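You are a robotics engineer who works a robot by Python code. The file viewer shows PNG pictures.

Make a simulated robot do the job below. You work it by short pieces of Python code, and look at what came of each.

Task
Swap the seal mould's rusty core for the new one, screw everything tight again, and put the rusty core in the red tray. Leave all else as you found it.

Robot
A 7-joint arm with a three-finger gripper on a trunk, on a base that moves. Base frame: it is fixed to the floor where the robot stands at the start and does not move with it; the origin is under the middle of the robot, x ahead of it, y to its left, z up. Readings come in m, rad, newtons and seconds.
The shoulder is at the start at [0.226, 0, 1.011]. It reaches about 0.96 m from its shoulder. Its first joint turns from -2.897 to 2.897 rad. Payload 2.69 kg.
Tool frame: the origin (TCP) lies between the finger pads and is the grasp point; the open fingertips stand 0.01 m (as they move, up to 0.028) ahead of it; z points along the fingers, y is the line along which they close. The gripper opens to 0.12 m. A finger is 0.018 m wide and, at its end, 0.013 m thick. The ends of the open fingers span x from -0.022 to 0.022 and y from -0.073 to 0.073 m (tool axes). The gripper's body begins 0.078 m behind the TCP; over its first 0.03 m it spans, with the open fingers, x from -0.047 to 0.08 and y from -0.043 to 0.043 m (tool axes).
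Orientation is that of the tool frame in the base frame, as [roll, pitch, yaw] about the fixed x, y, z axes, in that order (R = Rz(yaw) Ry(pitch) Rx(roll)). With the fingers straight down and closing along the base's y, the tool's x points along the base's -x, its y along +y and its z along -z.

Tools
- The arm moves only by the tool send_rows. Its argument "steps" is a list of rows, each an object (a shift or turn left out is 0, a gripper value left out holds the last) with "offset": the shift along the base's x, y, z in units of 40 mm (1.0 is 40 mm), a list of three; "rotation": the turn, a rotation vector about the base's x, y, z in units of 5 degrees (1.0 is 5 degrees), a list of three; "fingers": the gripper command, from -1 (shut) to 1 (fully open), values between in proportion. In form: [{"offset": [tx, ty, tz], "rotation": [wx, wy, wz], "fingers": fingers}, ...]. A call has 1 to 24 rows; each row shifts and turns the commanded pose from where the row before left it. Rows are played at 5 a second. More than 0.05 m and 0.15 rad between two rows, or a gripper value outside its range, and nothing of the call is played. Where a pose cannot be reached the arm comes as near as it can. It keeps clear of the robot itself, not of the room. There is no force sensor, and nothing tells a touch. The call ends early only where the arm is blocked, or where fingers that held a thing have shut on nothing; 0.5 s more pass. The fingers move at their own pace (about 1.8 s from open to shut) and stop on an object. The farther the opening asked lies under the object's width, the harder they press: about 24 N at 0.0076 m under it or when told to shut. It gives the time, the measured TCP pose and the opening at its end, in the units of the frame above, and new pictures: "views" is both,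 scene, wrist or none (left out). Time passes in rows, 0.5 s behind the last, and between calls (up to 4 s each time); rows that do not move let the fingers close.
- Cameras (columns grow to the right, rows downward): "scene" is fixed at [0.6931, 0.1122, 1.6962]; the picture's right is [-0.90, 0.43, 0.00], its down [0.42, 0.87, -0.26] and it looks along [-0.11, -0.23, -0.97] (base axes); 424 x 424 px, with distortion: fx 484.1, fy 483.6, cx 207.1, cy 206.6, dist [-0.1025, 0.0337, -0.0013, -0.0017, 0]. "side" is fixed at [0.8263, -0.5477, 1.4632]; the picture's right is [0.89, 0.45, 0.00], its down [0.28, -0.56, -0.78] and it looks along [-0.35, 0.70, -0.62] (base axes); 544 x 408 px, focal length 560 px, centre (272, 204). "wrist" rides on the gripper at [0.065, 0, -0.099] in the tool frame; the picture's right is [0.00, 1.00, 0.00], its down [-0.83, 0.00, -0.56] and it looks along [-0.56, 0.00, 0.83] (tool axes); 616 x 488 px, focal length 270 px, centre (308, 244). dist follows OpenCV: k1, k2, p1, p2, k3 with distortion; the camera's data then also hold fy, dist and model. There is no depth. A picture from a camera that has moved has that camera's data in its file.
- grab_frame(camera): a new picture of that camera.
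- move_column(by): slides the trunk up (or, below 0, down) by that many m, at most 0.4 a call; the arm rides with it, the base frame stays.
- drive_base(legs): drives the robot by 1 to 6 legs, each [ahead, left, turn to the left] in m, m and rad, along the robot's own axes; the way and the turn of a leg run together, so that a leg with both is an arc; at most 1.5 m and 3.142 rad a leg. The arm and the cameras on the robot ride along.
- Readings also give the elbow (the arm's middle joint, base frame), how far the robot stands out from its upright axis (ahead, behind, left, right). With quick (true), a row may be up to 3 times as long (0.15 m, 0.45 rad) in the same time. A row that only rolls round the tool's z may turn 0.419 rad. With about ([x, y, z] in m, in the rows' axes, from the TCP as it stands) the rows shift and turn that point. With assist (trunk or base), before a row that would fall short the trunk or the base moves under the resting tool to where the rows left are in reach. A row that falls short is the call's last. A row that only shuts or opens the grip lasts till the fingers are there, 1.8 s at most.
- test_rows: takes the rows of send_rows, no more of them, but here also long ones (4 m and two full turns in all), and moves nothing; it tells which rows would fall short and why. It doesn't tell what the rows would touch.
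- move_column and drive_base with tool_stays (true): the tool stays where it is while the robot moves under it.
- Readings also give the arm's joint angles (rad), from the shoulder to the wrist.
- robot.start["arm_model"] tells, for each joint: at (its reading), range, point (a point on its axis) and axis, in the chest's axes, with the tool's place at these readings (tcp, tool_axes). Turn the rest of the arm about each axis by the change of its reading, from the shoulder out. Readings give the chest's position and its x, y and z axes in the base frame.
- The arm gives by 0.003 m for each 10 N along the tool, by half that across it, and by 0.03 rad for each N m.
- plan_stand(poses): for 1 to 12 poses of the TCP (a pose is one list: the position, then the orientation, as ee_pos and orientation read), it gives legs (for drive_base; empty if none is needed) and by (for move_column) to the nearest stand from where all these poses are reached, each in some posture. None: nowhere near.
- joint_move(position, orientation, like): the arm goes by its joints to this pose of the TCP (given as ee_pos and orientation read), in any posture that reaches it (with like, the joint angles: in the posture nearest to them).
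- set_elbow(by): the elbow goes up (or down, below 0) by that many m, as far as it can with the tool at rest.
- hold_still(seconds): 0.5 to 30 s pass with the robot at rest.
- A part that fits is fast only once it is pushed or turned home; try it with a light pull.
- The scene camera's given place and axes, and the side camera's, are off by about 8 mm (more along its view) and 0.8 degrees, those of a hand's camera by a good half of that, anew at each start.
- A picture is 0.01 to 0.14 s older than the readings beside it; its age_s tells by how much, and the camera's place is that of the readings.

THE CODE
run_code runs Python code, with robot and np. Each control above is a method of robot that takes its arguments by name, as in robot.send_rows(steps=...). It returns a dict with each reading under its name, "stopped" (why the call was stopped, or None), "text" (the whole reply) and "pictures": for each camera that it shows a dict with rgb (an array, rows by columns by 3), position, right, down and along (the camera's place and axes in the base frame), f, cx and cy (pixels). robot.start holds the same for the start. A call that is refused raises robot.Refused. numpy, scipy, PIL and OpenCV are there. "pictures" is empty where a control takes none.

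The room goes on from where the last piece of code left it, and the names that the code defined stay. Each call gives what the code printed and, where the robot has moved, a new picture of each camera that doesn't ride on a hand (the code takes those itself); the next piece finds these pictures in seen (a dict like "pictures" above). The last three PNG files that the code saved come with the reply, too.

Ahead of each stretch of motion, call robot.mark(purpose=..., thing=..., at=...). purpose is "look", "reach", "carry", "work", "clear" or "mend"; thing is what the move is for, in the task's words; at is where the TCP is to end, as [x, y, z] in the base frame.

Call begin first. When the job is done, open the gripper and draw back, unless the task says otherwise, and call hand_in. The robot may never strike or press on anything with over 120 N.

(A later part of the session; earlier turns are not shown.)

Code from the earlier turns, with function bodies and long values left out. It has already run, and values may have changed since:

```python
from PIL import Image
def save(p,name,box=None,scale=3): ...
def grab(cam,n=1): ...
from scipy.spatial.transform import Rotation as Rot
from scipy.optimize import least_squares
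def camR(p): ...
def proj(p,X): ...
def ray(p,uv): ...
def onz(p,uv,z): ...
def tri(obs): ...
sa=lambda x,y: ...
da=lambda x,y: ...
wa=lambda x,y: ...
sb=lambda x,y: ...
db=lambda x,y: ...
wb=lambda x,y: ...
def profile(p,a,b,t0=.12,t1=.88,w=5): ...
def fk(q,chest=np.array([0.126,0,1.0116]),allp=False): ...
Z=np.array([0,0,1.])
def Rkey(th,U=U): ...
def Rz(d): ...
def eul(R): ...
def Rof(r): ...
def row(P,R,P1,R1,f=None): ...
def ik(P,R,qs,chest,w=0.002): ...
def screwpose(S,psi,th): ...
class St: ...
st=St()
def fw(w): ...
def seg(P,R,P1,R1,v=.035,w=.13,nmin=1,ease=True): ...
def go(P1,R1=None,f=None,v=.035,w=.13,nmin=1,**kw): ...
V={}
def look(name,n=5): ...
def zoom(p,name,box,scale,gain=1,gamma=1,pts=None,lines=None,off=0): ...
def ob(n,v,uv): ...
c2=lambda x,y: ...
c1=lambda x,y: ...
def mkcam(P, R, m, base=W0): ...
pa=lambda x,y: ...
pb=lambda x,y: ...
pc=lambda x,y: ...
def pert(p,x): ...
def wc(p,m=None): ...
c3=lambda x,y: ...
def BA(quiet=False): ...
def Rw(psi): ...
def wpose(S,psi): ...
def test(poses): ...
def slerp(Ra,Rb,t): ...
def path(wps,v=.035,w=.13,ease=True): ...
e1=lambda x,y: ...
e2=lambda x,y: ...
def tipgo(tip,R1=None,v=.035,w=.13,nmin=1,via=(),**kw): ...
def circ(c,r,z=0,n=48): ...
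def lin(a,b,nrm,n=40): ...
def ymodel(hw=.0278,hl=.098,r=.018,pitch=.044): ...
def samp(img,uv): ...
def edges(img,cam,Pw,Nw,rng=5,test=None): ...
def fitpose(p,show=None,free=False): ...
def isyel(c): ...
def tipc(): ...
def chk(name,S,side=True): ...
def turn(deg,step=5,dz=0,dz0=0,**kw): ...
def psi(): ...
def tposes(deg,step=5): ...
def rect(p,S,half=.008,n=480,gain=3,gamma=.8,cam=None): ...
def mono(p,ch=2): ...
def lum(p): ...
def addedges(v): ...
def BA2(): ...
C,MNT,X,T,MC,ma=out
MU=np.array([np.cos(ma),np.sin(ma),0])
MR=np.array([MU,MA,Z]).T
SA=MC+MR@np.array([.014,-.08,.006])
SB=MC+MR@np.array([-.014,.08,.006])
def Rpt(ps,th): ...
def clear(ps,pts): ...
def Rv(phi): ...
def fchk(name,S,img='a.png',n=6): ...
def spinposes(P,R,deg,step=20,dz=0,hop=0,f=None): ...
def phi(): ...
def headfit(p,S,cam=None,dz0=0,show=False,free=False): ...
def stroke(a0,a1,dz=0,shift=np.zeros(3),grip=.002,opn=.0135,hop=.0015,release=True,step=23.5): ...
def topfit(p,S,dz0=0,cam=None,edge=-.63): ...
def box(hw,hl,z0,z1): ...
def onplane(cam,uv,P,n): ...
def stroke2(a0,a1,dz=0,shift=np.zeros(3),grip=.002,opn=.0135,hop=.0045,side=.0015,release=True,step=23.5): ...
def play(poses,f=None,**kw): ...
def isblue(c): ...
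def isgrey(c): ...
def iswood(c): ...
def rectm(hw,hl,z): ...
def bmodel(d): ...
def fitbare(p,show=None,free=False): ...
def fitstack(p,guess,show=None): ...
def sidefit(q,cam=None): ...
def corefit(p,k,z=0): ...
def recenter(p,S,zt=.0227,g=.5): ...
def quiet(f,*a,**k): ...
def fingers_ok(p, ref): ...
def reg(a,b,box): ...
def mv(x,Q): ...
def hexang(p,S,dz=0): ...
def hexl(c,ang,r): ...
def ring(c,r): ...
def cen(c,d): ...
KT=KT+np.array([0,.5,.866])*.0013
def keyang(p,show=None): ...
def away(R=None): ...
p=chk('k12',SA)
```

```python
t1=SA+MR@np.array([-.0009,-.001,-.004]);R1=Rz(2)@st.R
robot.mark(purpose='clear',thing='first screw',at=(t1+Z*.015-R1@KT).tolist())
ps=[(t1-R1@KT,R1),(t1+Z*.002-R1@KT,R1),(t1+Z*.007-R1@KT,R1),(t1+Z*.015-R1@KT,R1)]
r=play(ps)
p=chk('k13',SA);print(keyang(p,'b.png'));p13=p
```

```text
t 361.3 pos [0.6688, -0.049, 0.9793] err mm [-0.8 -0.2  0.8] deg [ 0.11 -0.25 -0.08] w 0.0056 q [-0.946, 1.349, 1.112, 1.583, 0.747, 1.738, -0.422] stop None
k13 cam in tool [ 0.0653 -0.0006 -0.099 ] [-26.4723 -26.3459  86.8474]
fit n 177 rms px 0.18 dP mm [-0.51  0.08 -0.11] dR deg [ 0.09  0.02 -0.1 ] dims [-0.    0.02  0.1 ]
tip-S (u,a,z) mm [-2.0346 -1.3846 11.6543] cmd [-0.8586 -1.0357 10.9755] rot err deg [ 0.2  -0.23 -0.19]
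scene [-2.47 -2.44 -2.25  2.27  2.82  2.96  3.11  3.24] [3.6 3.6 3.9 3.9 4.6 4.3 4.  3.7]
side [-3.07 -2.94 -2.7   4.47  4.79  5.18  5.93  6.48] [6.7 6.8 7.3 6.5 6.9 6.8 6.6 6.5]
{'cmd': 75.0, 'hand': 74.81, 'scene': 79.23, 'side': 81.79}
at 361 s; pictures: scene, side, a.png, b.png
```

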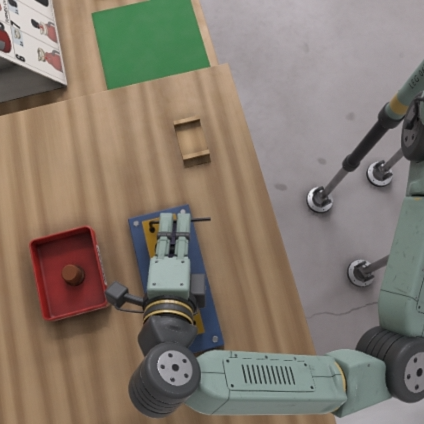

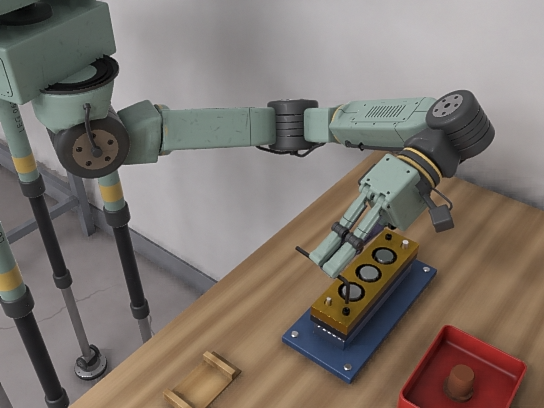

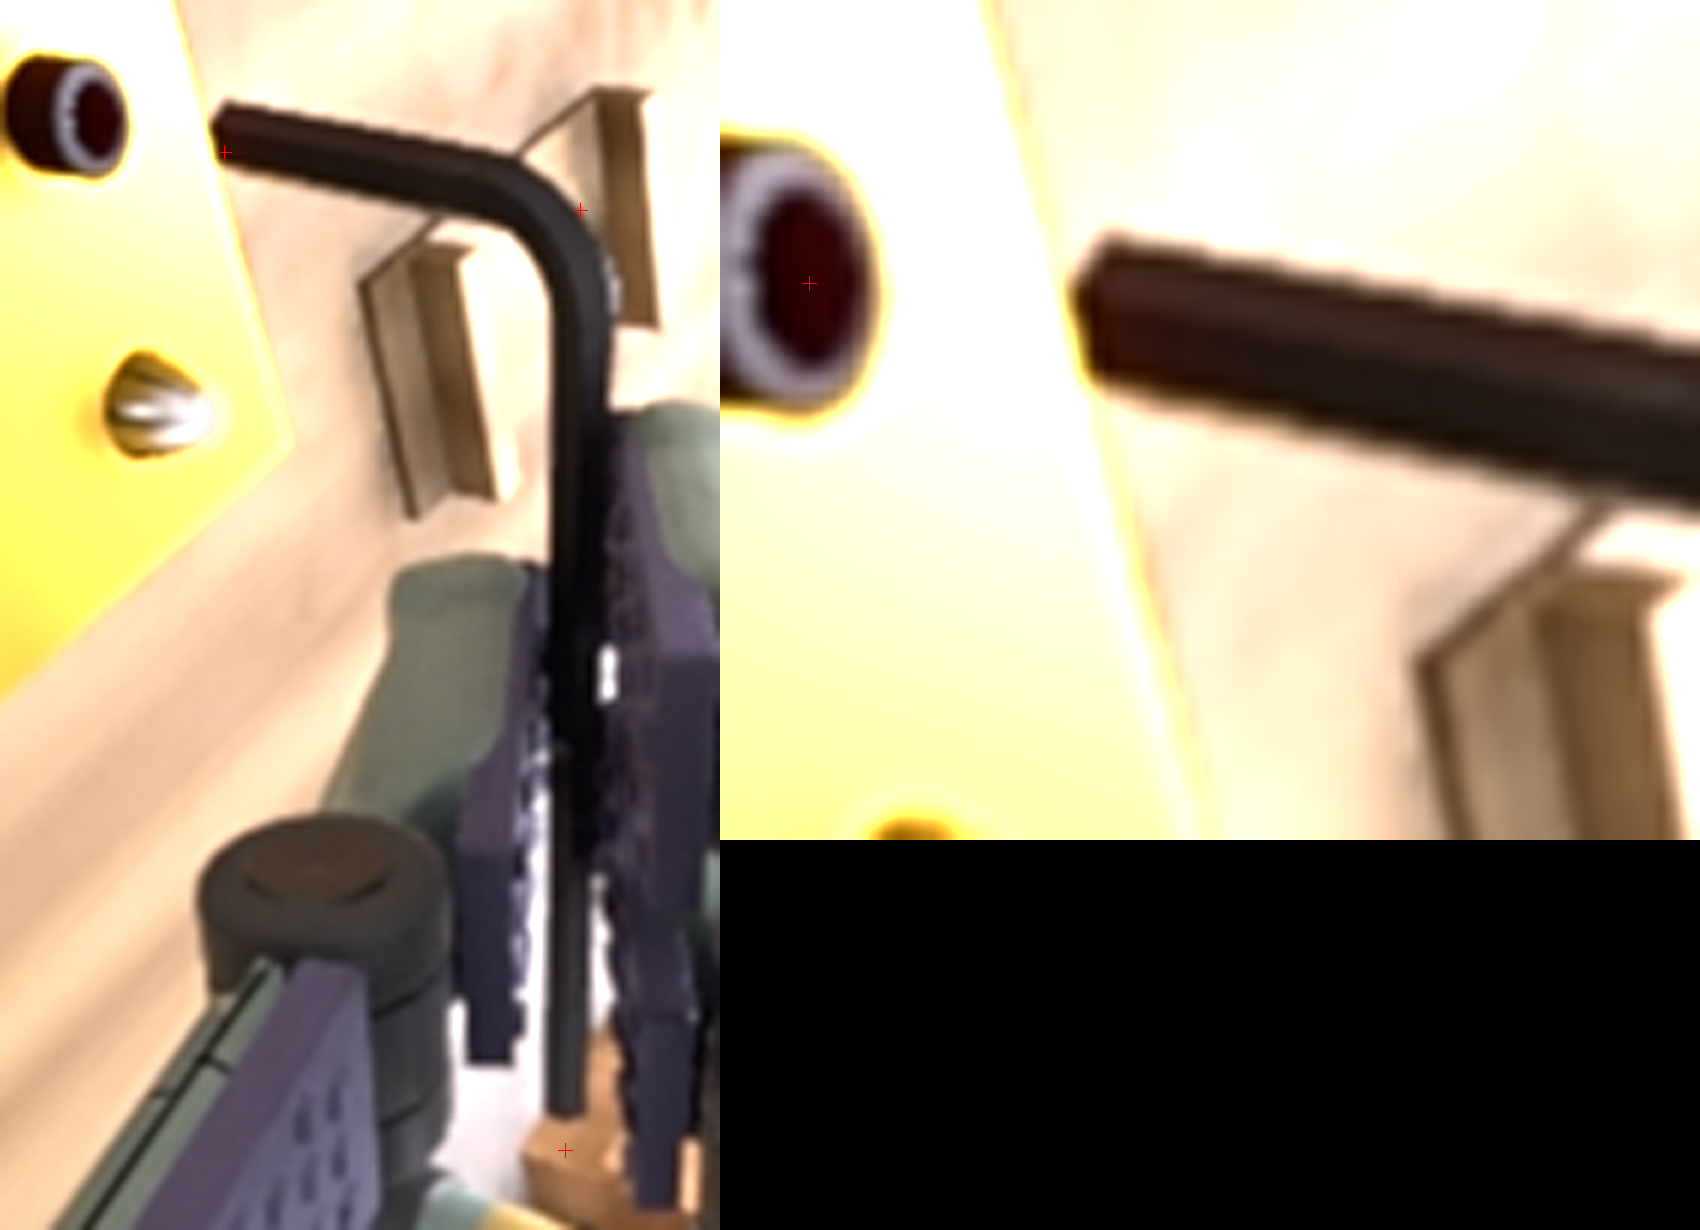

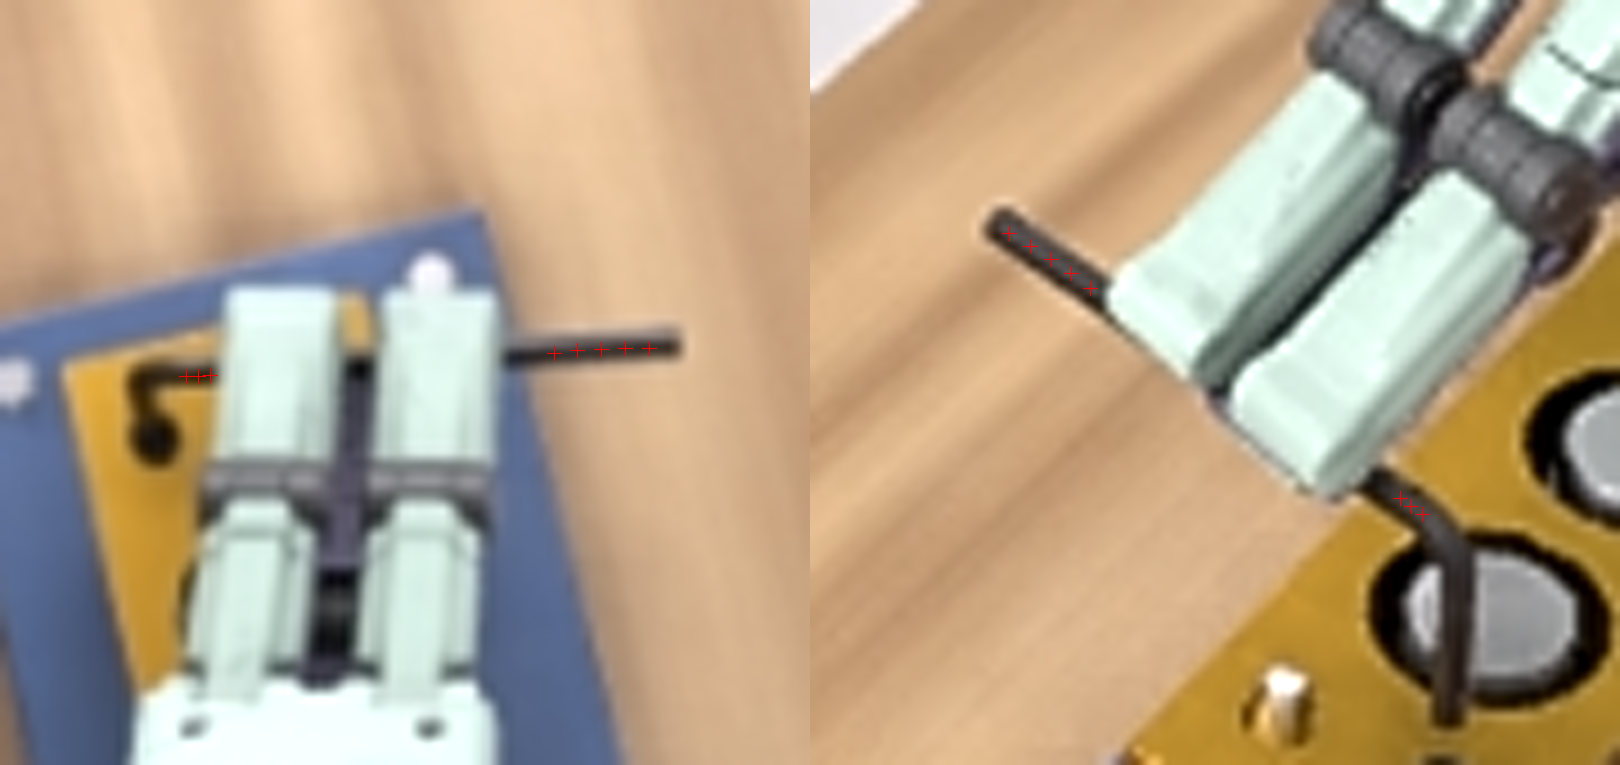

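```python
K0=np.array([.0386,0,.021]);KD=np.array([0,-.866,.5]);KC=np.array([0,0,.021])
def kmv(x,Q): return (np.atleast_2d(Q)-KC)@Rot.from_rotvec(x[3:]).as_matrix().T+KC+x[:3]
def keyfit(p,x0,show='b.png',smax=.028):
    (Pf,Rf),_=quiet(fitpose,p);x=np.array(x0,float)
    sh=[(K0+KD*s,KD) for s in np.arange(.013,smax+1e-4,.0025)]
    lo=lambda xs:[(np.array([a,0,.021]),np.array([1.,0,0])) for a in xs]
    sets=[('wrist',p,p['cam'],sh+lo([.026,.024,.022,-.044,-.048]),9,.25),('side',p['side'],C['side'],sh+lo([.027,-.032,-.036,-.04,-.044,-.048]),4.5,.15),('scene',p['scene'],C['scene'],lo([.028,.026,-.032,-.036,-.04,-.044,-.048]),4,.15)]
    for it in range(3):
        obs=[]
        for nm,im,cam,pts,half,sg in sets:
            for q,d in pts:
                uv=proj(cam,Pf+kmv(x,[q,q+d*.001])@Rf.T);t=uv[1]-uv[0];t/=np.linalg.norm(t);n=np.array([-t[1],t[0]])
                s=np.linspace(-half,half,61);v=samp(im['flt'],uv[0]+s[:,None]*n)@[.299,.587,.114];gr=np.gradient(v)
                if min(v[:6].max(),v[-6:].max())<v[25:36].mean()+25:continue
                gl=-gr*(s<0);gh=gr*(s>0);a=np.clip(gl-.4*gl.max(),0,None);b=np.clip(gh-.4*gh.max(),0,None)
                obs.append((cam,q,n,uv[0]+n*((a*s).sum()/a.sum()+(b*s).sum()/b.sum())/2,sg,nm))
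        f=lambda x:np.r_[[(proj(c,Pf+kmv(x,q)@Rf.T)[0]-m)@n/sg for c,q,n,m,sg,_ in obs],x[1]/.0005,x[3]/.03,x[5]/.02]
        s_=least_squares(f,x,x_scale=1e-3,loss='soft_l1');x=s_.x
    print('shift mm',(x[:3]*1000).round(2),'rot deg',np.degrees(x[3:]).round(2),'n',len(obs),'rms',np.sqrt((s_.fun**2).mean()).round(2),'tip',kmv(x,K0+KD*.033).round(4))
    ims=[]
    for nm,im,cam,*_ in sets:
        L=proj(cam,Pf+kmv(x,[K0+KD*.033,K0,[-.0535,0,.021]])@Rf.T);c=((L.max(0)+L.min(0))/2).astype(int);h,sc=(100,3) if nm=='wrist' else (50,6)
        ims.append(zoom(im,None,(c[0]-h,c[1]-h,c[0]+h,c[1]+h),sc,gain=1.4,lines=[L]))
    if show:Image.fromarray(np.hstack(ims)).save(show)
    return x
xk=keyfit(p,[0,0,0,0,.09,0]);print(KT)
p=look('k13',40);fitpose(p)
Image.fromarray(np.hstack([rect(lum(p),SA,gain=2.5),rect(lum(V['w6']),SA,gain=2.5),rect(lum(V['w11']),SB,gain=2.5)])).save('a.png')
```

```text
shift mm [0.02 0.07 0.25] rot deg [-2.6   5.56  0.31] n 29 rms 1.18 tip [[ 0.0402 -0.0276  0.0352]]
[ 0.0386 -0.0286  0.0372]
k13 cam in tool [ 0.0653 -0.0006 -0.099 ] [-26.4723 -26.3459  86.8474]
fit n 176 rms px 0.18 dP mm [-0.51  0.08 -0.11] dR deg [ 0.09  0.01 -0.1 ] dims [-0.    0.01  0.1 ]
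at 361 s; pictures: b.png, a.png
```

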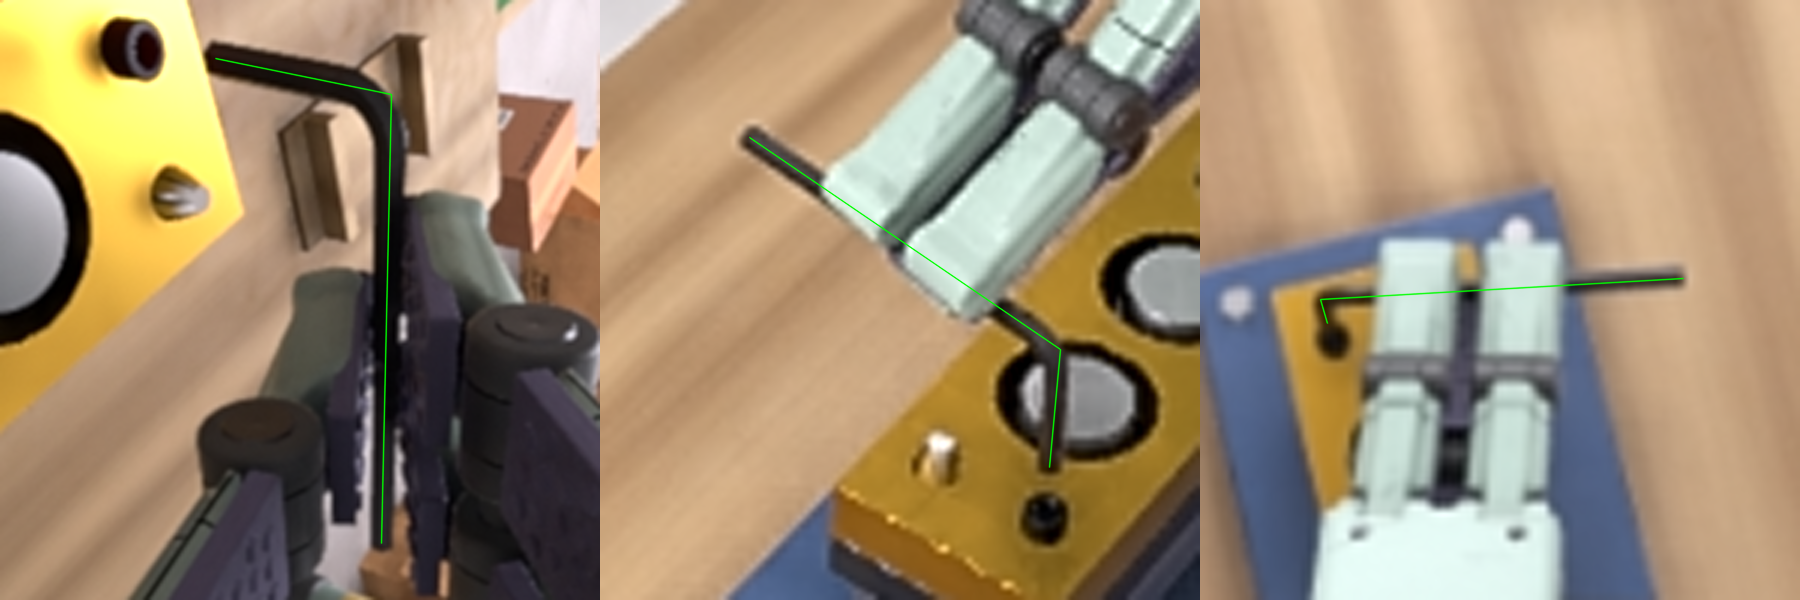

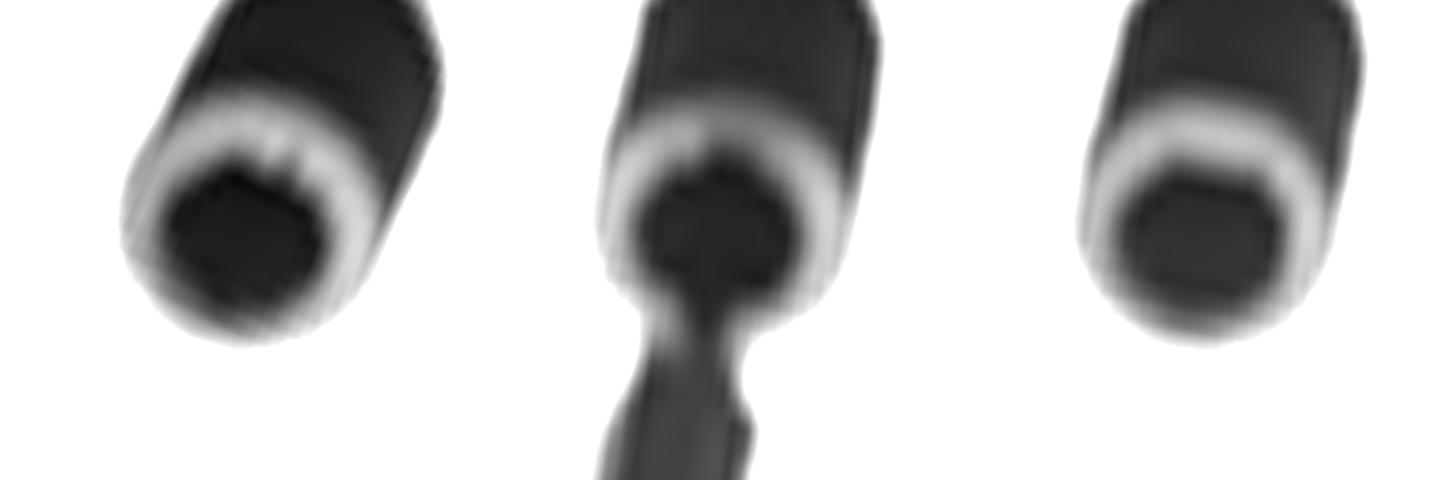

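```python
KT=kmv(xk,K0+KD*.033)[0];RK=Rot.from_rotvec(xk[3:]).as_matrix()
def Rw2(ps_): return Rw(ps_)@RK.T
tipB=SB+MR@np.array([.0007,0,.009])
via=[((SA+SB)/2+Z*.022,Rw2(115))]
P_=st.P;st.P=tipc();pp=path(via+[(tipB,Rw2(150))],.035,.13);st.P=P_
ps=[(a-R@KT,R) for a,R in pp];print(len(ps),test(ps),[round((a[2]-SA[2])*1000) for a,R in pp])
robot.mark(purpose='carry',thing='hex key',at=ps[-1][0].tolist())
r=play(ps)
p=chk('k14',SB);p=look('k14',40);fitpose(p);print(hexang(p,SB));print(keyang(p));x2=keyfit(p,xk,None)
Image.fromarray(np.hstack([rect(lum(p),SB,gain=4),rect(lum(V['k2']),SA,gain=4)])).save('b.png')
```

```text
11 every row is in reach [14, 16, 17, 19, 21, 21, 18, 16, 13, 10, 9]
t 364.0 pos [0.665, 0.0662, 0.9771] err mm [-0.6  0.8 -0.3] deg [ 0.1   0.18 -0.32] w 0.0056 q [-1.635, 1.379, 1.189, 2.215, 1.213, 1.026, -1.328] stop None
k14 cam in tool [ 0.0639  0.0014 -0.1015] [-26.4778 -26.2918  86.8823]
fit n 98 rms px 0.21 dP mm [-0.5  -0.68  1.4 ] dR deg [-0.01 -0.03 -0.  ] dims [ 0.    0.   -0.09]
tip-S (u,a,z) mm [-0.3432 -0.3243  9.983 ] cmd [ 0.7271 -0.0345  8.9629] rot err deg [ 0.09  0.15 -0.32]
k14 cam in tool [ 0.0639  0.0014 -0.1015] [-26.4778 -26.2918  86.8823]
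fit n 98 rms px 0.21 dP mm [-0.5  -0.68  1.4 ] dR deg [-0.01 -0.03 -0.  ] dims [ 0.    0.   -0.08]
{'ang': np.float64(55.9), 'amp': np.float64(0.03), 'ang2': np.float64(56.5), 'amp2': np.float64(1.48), 'c': array([ 0.05, -0.13]), 'r': np.float64(2.72)}
scene [-1.61 -1.72 -1.44  2.73  3.16  3.45  3.91  4.11] [4.4 5.  4.7 4.3 4.5 4.5 4.7 4.8]
side [-0.8  -0.08  3.03  5.13  5.61  5.63  6.73  7.12] [2.9 3.3 5.4 6.8 7.2 6.5 6.7 7.6]
{'cmd': 145.32, 'hand': 145.0, 'scene': 149.27, 'side': 149.58}
shift mm [0.52 0.08 0.37] rot deg [0.11 5.56 0.42] n 30 rms 1.53 tip [[ 0.0407 -0.0282  0.034 ]]
at 364 s; pictures: scene, side, a.png, b.png
```

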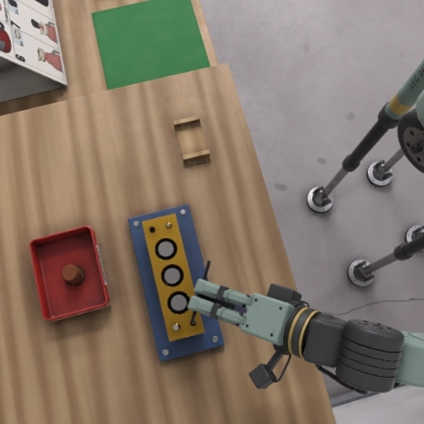

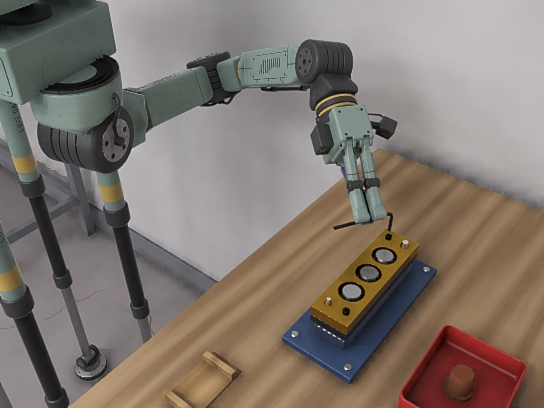

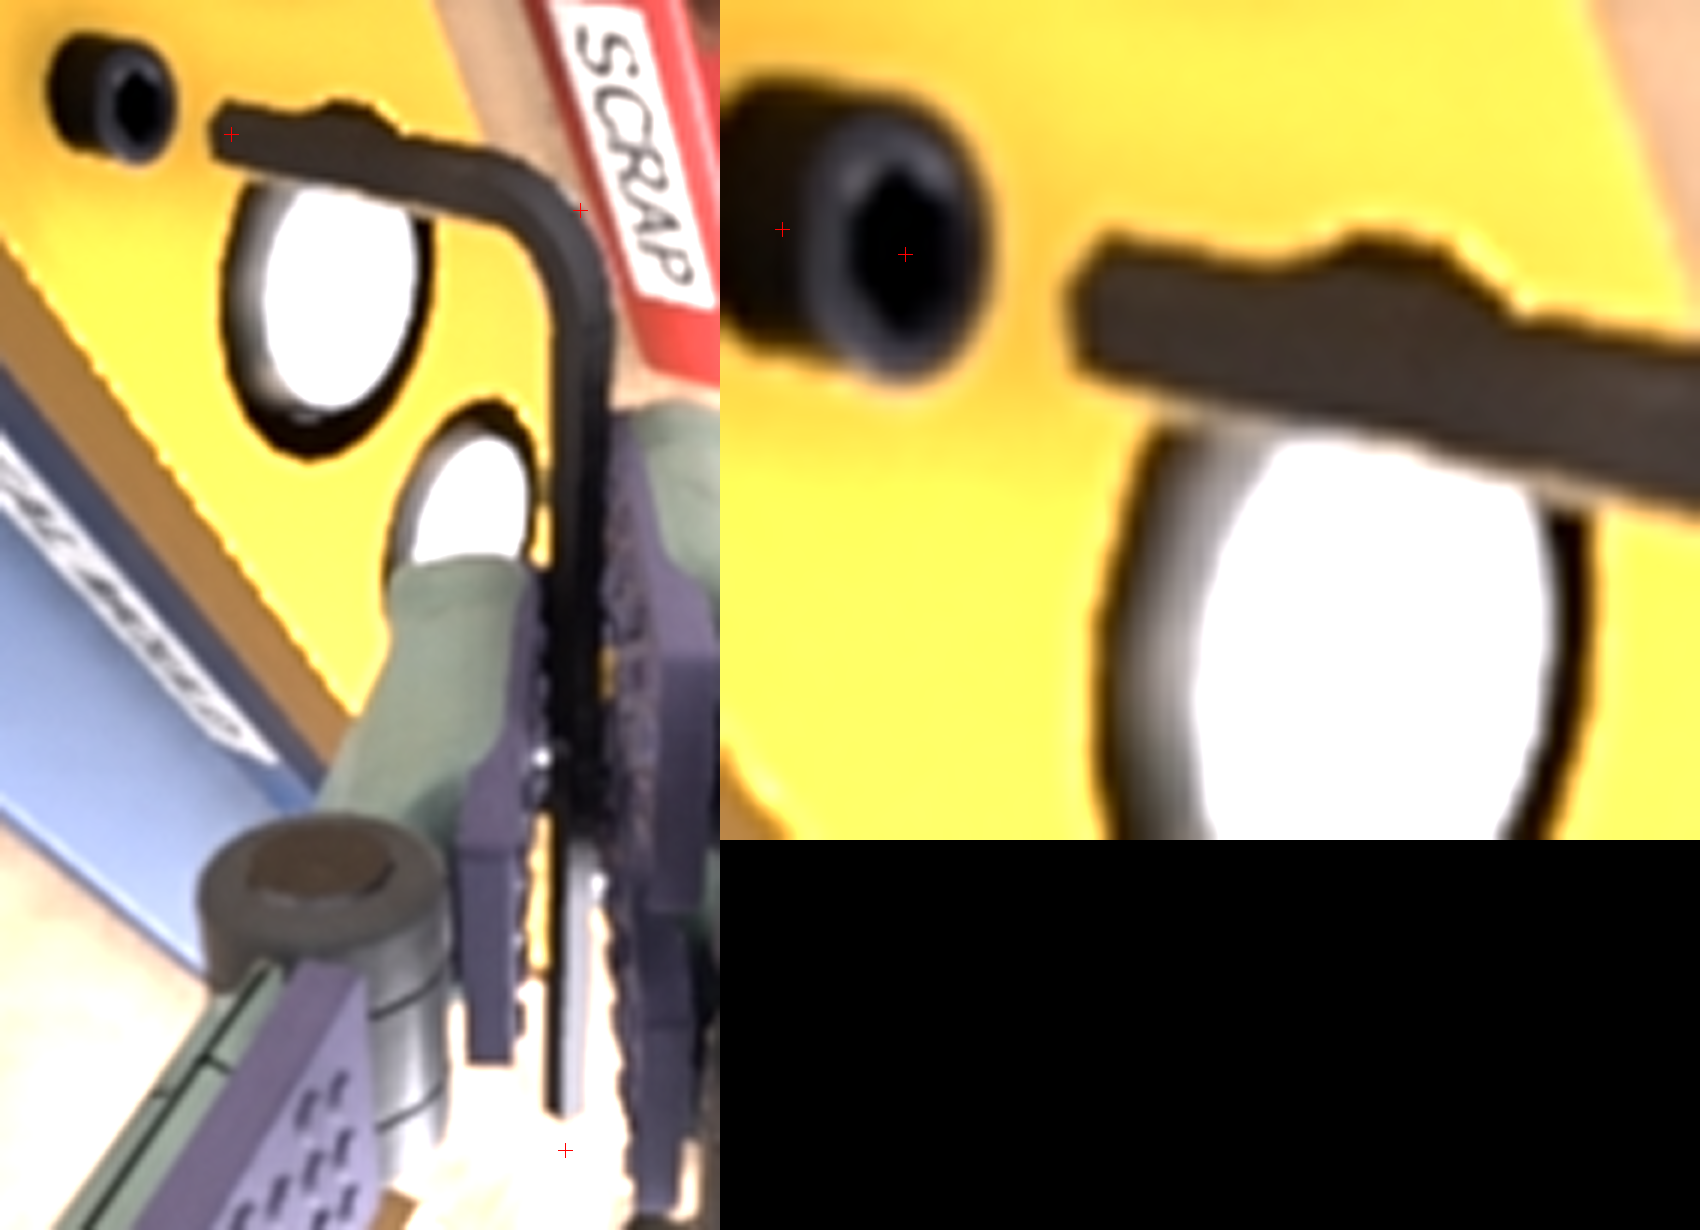

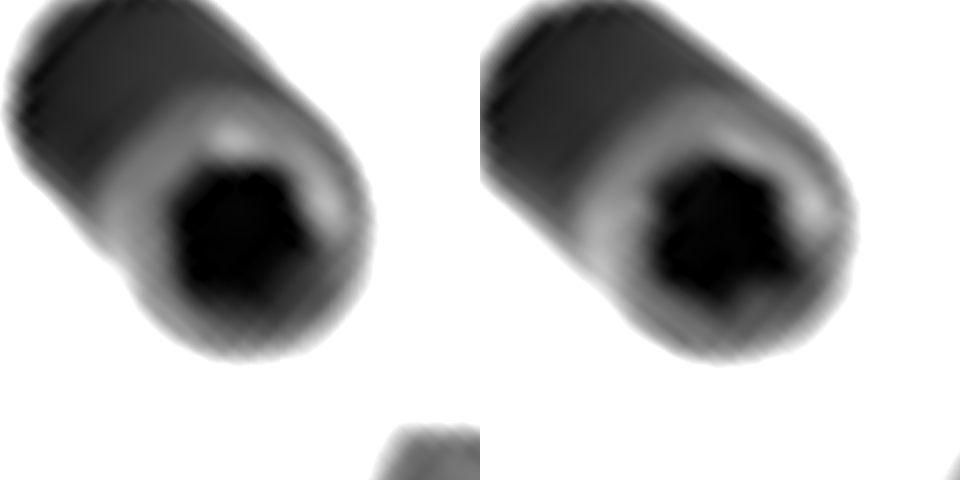

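```python
robot.mark(purpose='work',thing='second screw',at=(SB-Z*.003-Rw2(100)@KT).tolist())
r=tipgo(tipc()+MU*.0005-Z*.0085,Rw2(147),nmin=2)
p=chk('k15',SB);p=look('k15',20);fitpose(p);print(hexang(p,SB));print(keyang(p));x2=keyfit(p,xk,None,smax=.025)
```

```text
t 364.9 pos [0.6638, 0.0673, 0.9681] err mm [-1.5 -0.  -0.8] deg [ 0.18  0.09 -0.12] w 0.0056 q [-1.627, 1.351, 1.201, 2.189, 1.187, 1.054, -1.25] stop None
k15 cam in tool [ 0.0652  0.001  -0.1002] [-26.6029 -26.2551  86.8883]
fit n 87 rms px 0.13 dP mm [ 0.67 -0.34  1.12] dR deg [ 0.01 -0.02  0.02] dims [-0.    0.   -0.03]
tip-S (u,a,z) mm [ 0.4414 -0.4949  0.7799] cmd [ 1.1977 -0.0273  0.4629] rot err deg [ 0.19  0.06 -0.1 ]
k15 cam in tool [ 0.0652  0.001  -0.1002] [-26.6029 -26.2551  86.8883]
fit n 88 rms px 0.12 dP mm [ 0.66 -0.33  1.12] dR deg [ 0.01 -0.03  0.02] dims [-0.    0.   -0.04]
{'ang': np.float64(55.3), 'amp': np.float64(0.2), 'ang2': np.float64(55.0), 'amp2': np.float64(1.42), 'c': array([-1.11,  2.03]), 'r': np.float64(1.59)}
scene [-1.62 -1.44 -1.39  2.94  3.17  3.67  4.01  4.26] [4.7 4.9 4.8 4.7 4.6 4.9 4.8 4.7]
side [-1.28  0.95  4.9   5.24  5.8   6.    6.83  6.94] [3.3 3.2 7.9 6.7 7.6 6.9 7.3 7.2]
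{'cmd': 142.32, 'hand': 142.22, 'scene': 146.52, 'side': 146.25}
shift mm [ 0.55 -0.01  0.63] rot deg [0.59 5.35 0.22] n 23 rms 1.09 tip [[ 0.0406 -0.0286  0.0342]]
at 365 s; pictures: scene, side, a.png
```

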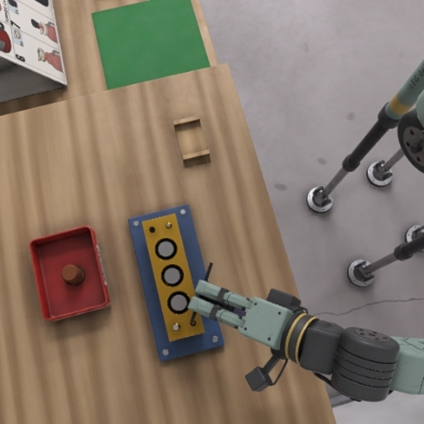

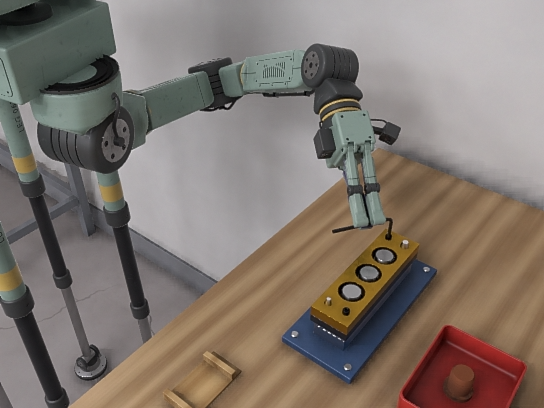

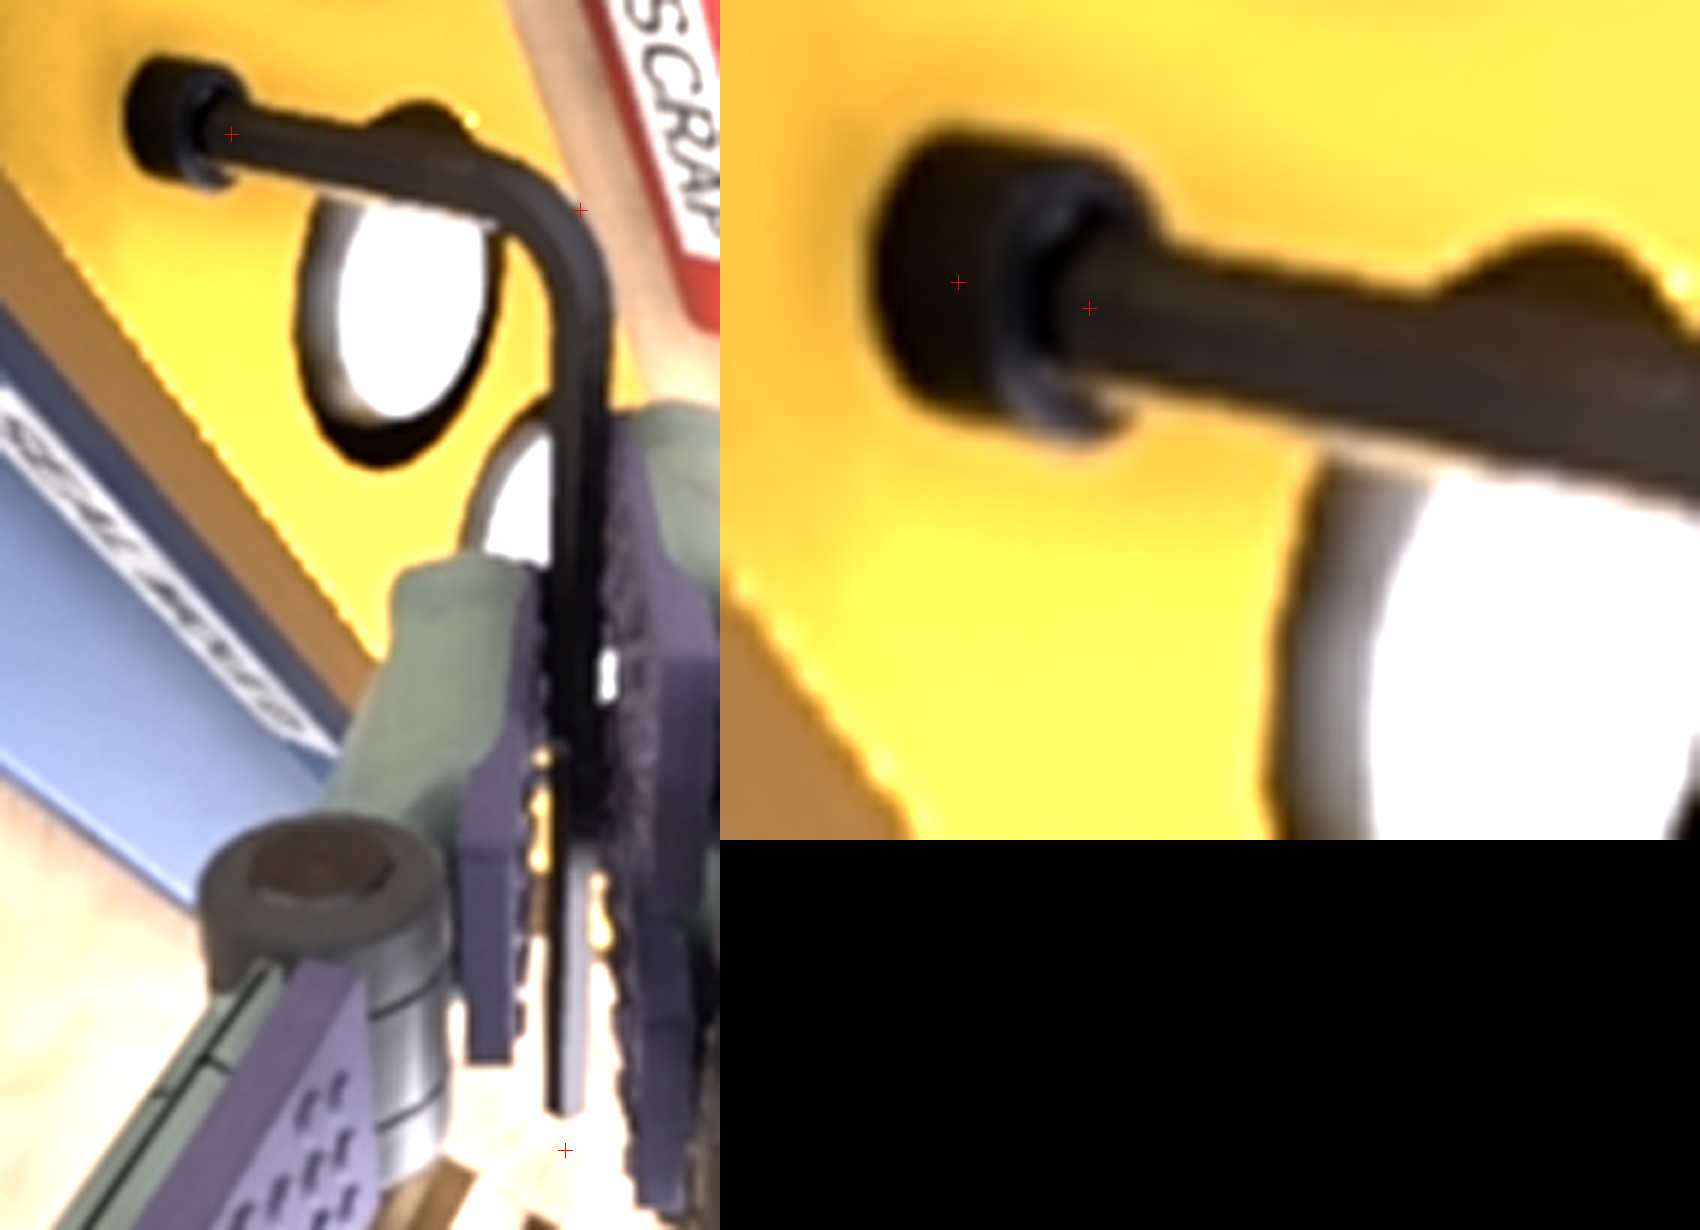

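```python
r=tipgo(tipc()-away()*.0003-Z*.0035,Rw2(143),nmin=3)
p=chk('k16',SB);print(keyang(p))
```

```text
t 365.9 pos [0.6638, 0.0705, 0.9677] err mm [-0.5  0.3  2.3] deg [ 0.07 -0.44 -0.11] w 0.0056 q [-1.611, 1.325, 1.194, 2.143, 1.133, 1.108, -1.148] stop None
k16 cam in tool [ 0.063  -0.0021 -0.1006] [-26.5463 -26.4164  86.8531]
fit n 103 rms px 0.18 dP mm [-0.62  0.02 -0.49] dR deg [ 0.05  0.02 -0.01] dims [ 0.01  0.   -0.04]
tip-S (u,a,z) mm [ 0.2156  0.2581 -0.9249] cmd [ 1.014   0.1293 -3.0371] rot err deg [ 0.12 -0.42 -0.12]
scene [-1.72 -1.17 -1.24  3.06  3.34  3.65  4.05  4.32] [4.8 4.3 4.8 4.5 4.2 4.4 4.5 4.6]
side [-2.28 -0.08  0.68  5.5   5.78  6.4   6.9   7.48] [6.7 3.5 2.6 7.8 6.7 7.6 6.5 8.3]
{'cmd': 138.32, 'hand': 138.21, 'scene': 142.48, 'side': 144.14}
at 366 s; pictures: scene, side, a.png
```

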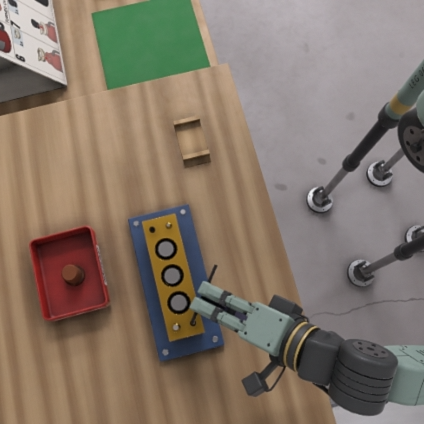

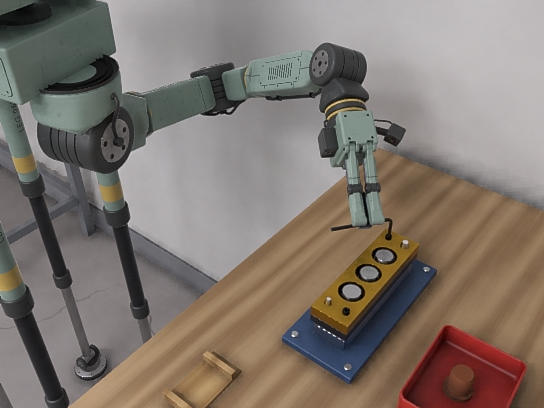

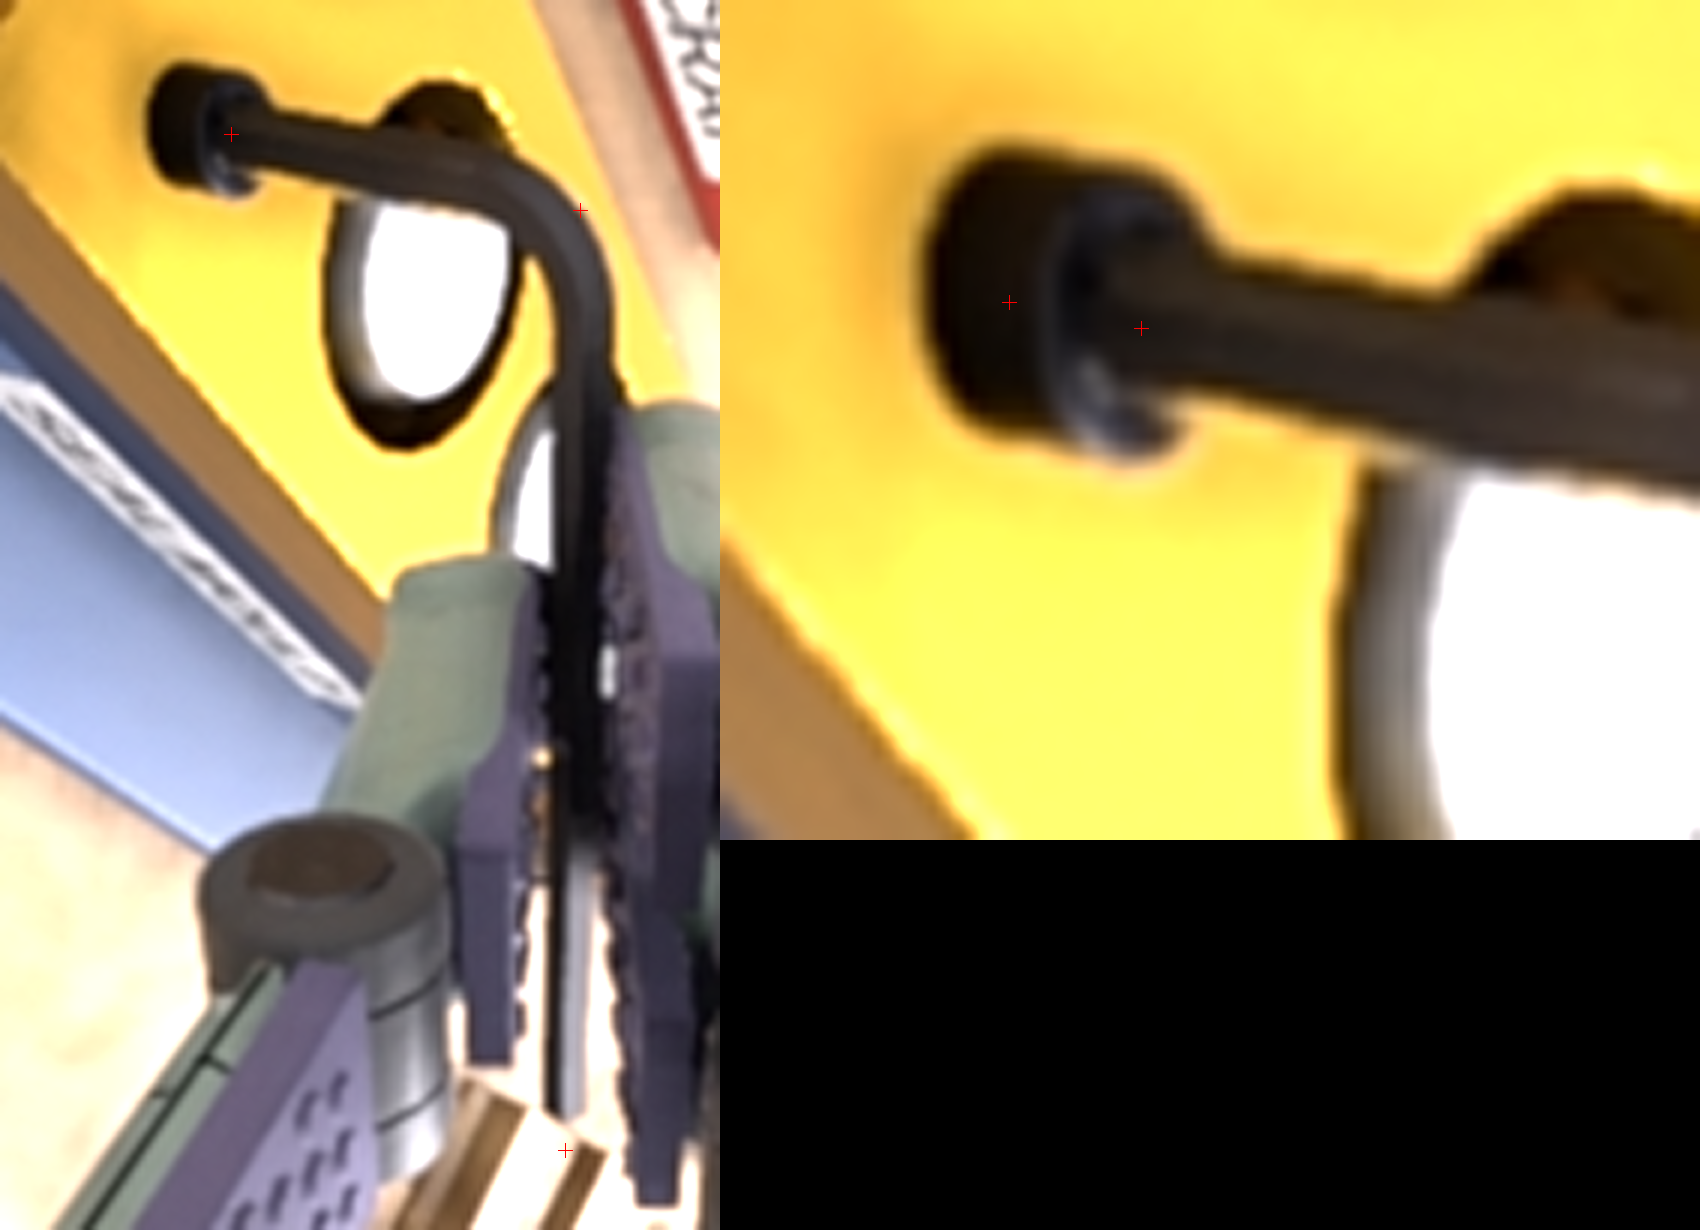

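```python
xh=st.R[:,0]*[1,1,0]
r=tipgo(tipc()-xh*.0005-Z*.0002,Rw2(136),nmin=3)
p=chk('k17',SB);print(keyang(p))
```

```text
t 366.8 pos [0.6629, 0.0766, 0.9664] err mm [0.  1.8 1.2] deg [ 0.29 -0.35  0.05] w 0.0056 q [-1.566, 1.309, 1.175, 2.058, 1.049, 1.208, -1.009] stop None
k17 cam in tool [ 0.063  -0.0013 -0.098 ] [-26.6694 -26.3413  86.7505]
fit n 134 rms px 0.18 dP mm [-0.31 -1.92 -0.71] dR deg [ 0.04  0.05 -0.06] dims [ 0.06  0.   -0.08]
tip-S (u,a,z) mm [ 0.6353 -0.1246 -2.5036] cmd [ 0.7048 -0.2009 -3.2371] rot err deg [ 0.33 -0.31 -0.  ]
scene [-1.82 -1.7  -1.55  2.75  3.11  3.5   3.7   4.08] [4.5 4.9 4.7 4.9 4.4 4.2 4.4 4.8]
side [-3.35 -3.12 -0.32  5.36  5.4   6.01  7.04  7.51] [6.8 6.3 4.7 6.6 6.6 7.8 7.5 6.6]
{'cmd': 131.32, 'hand': 131.34, 'scene': 135.65, 'side': 138.58}
at 367 s; pictures: scene, side, a.png
```

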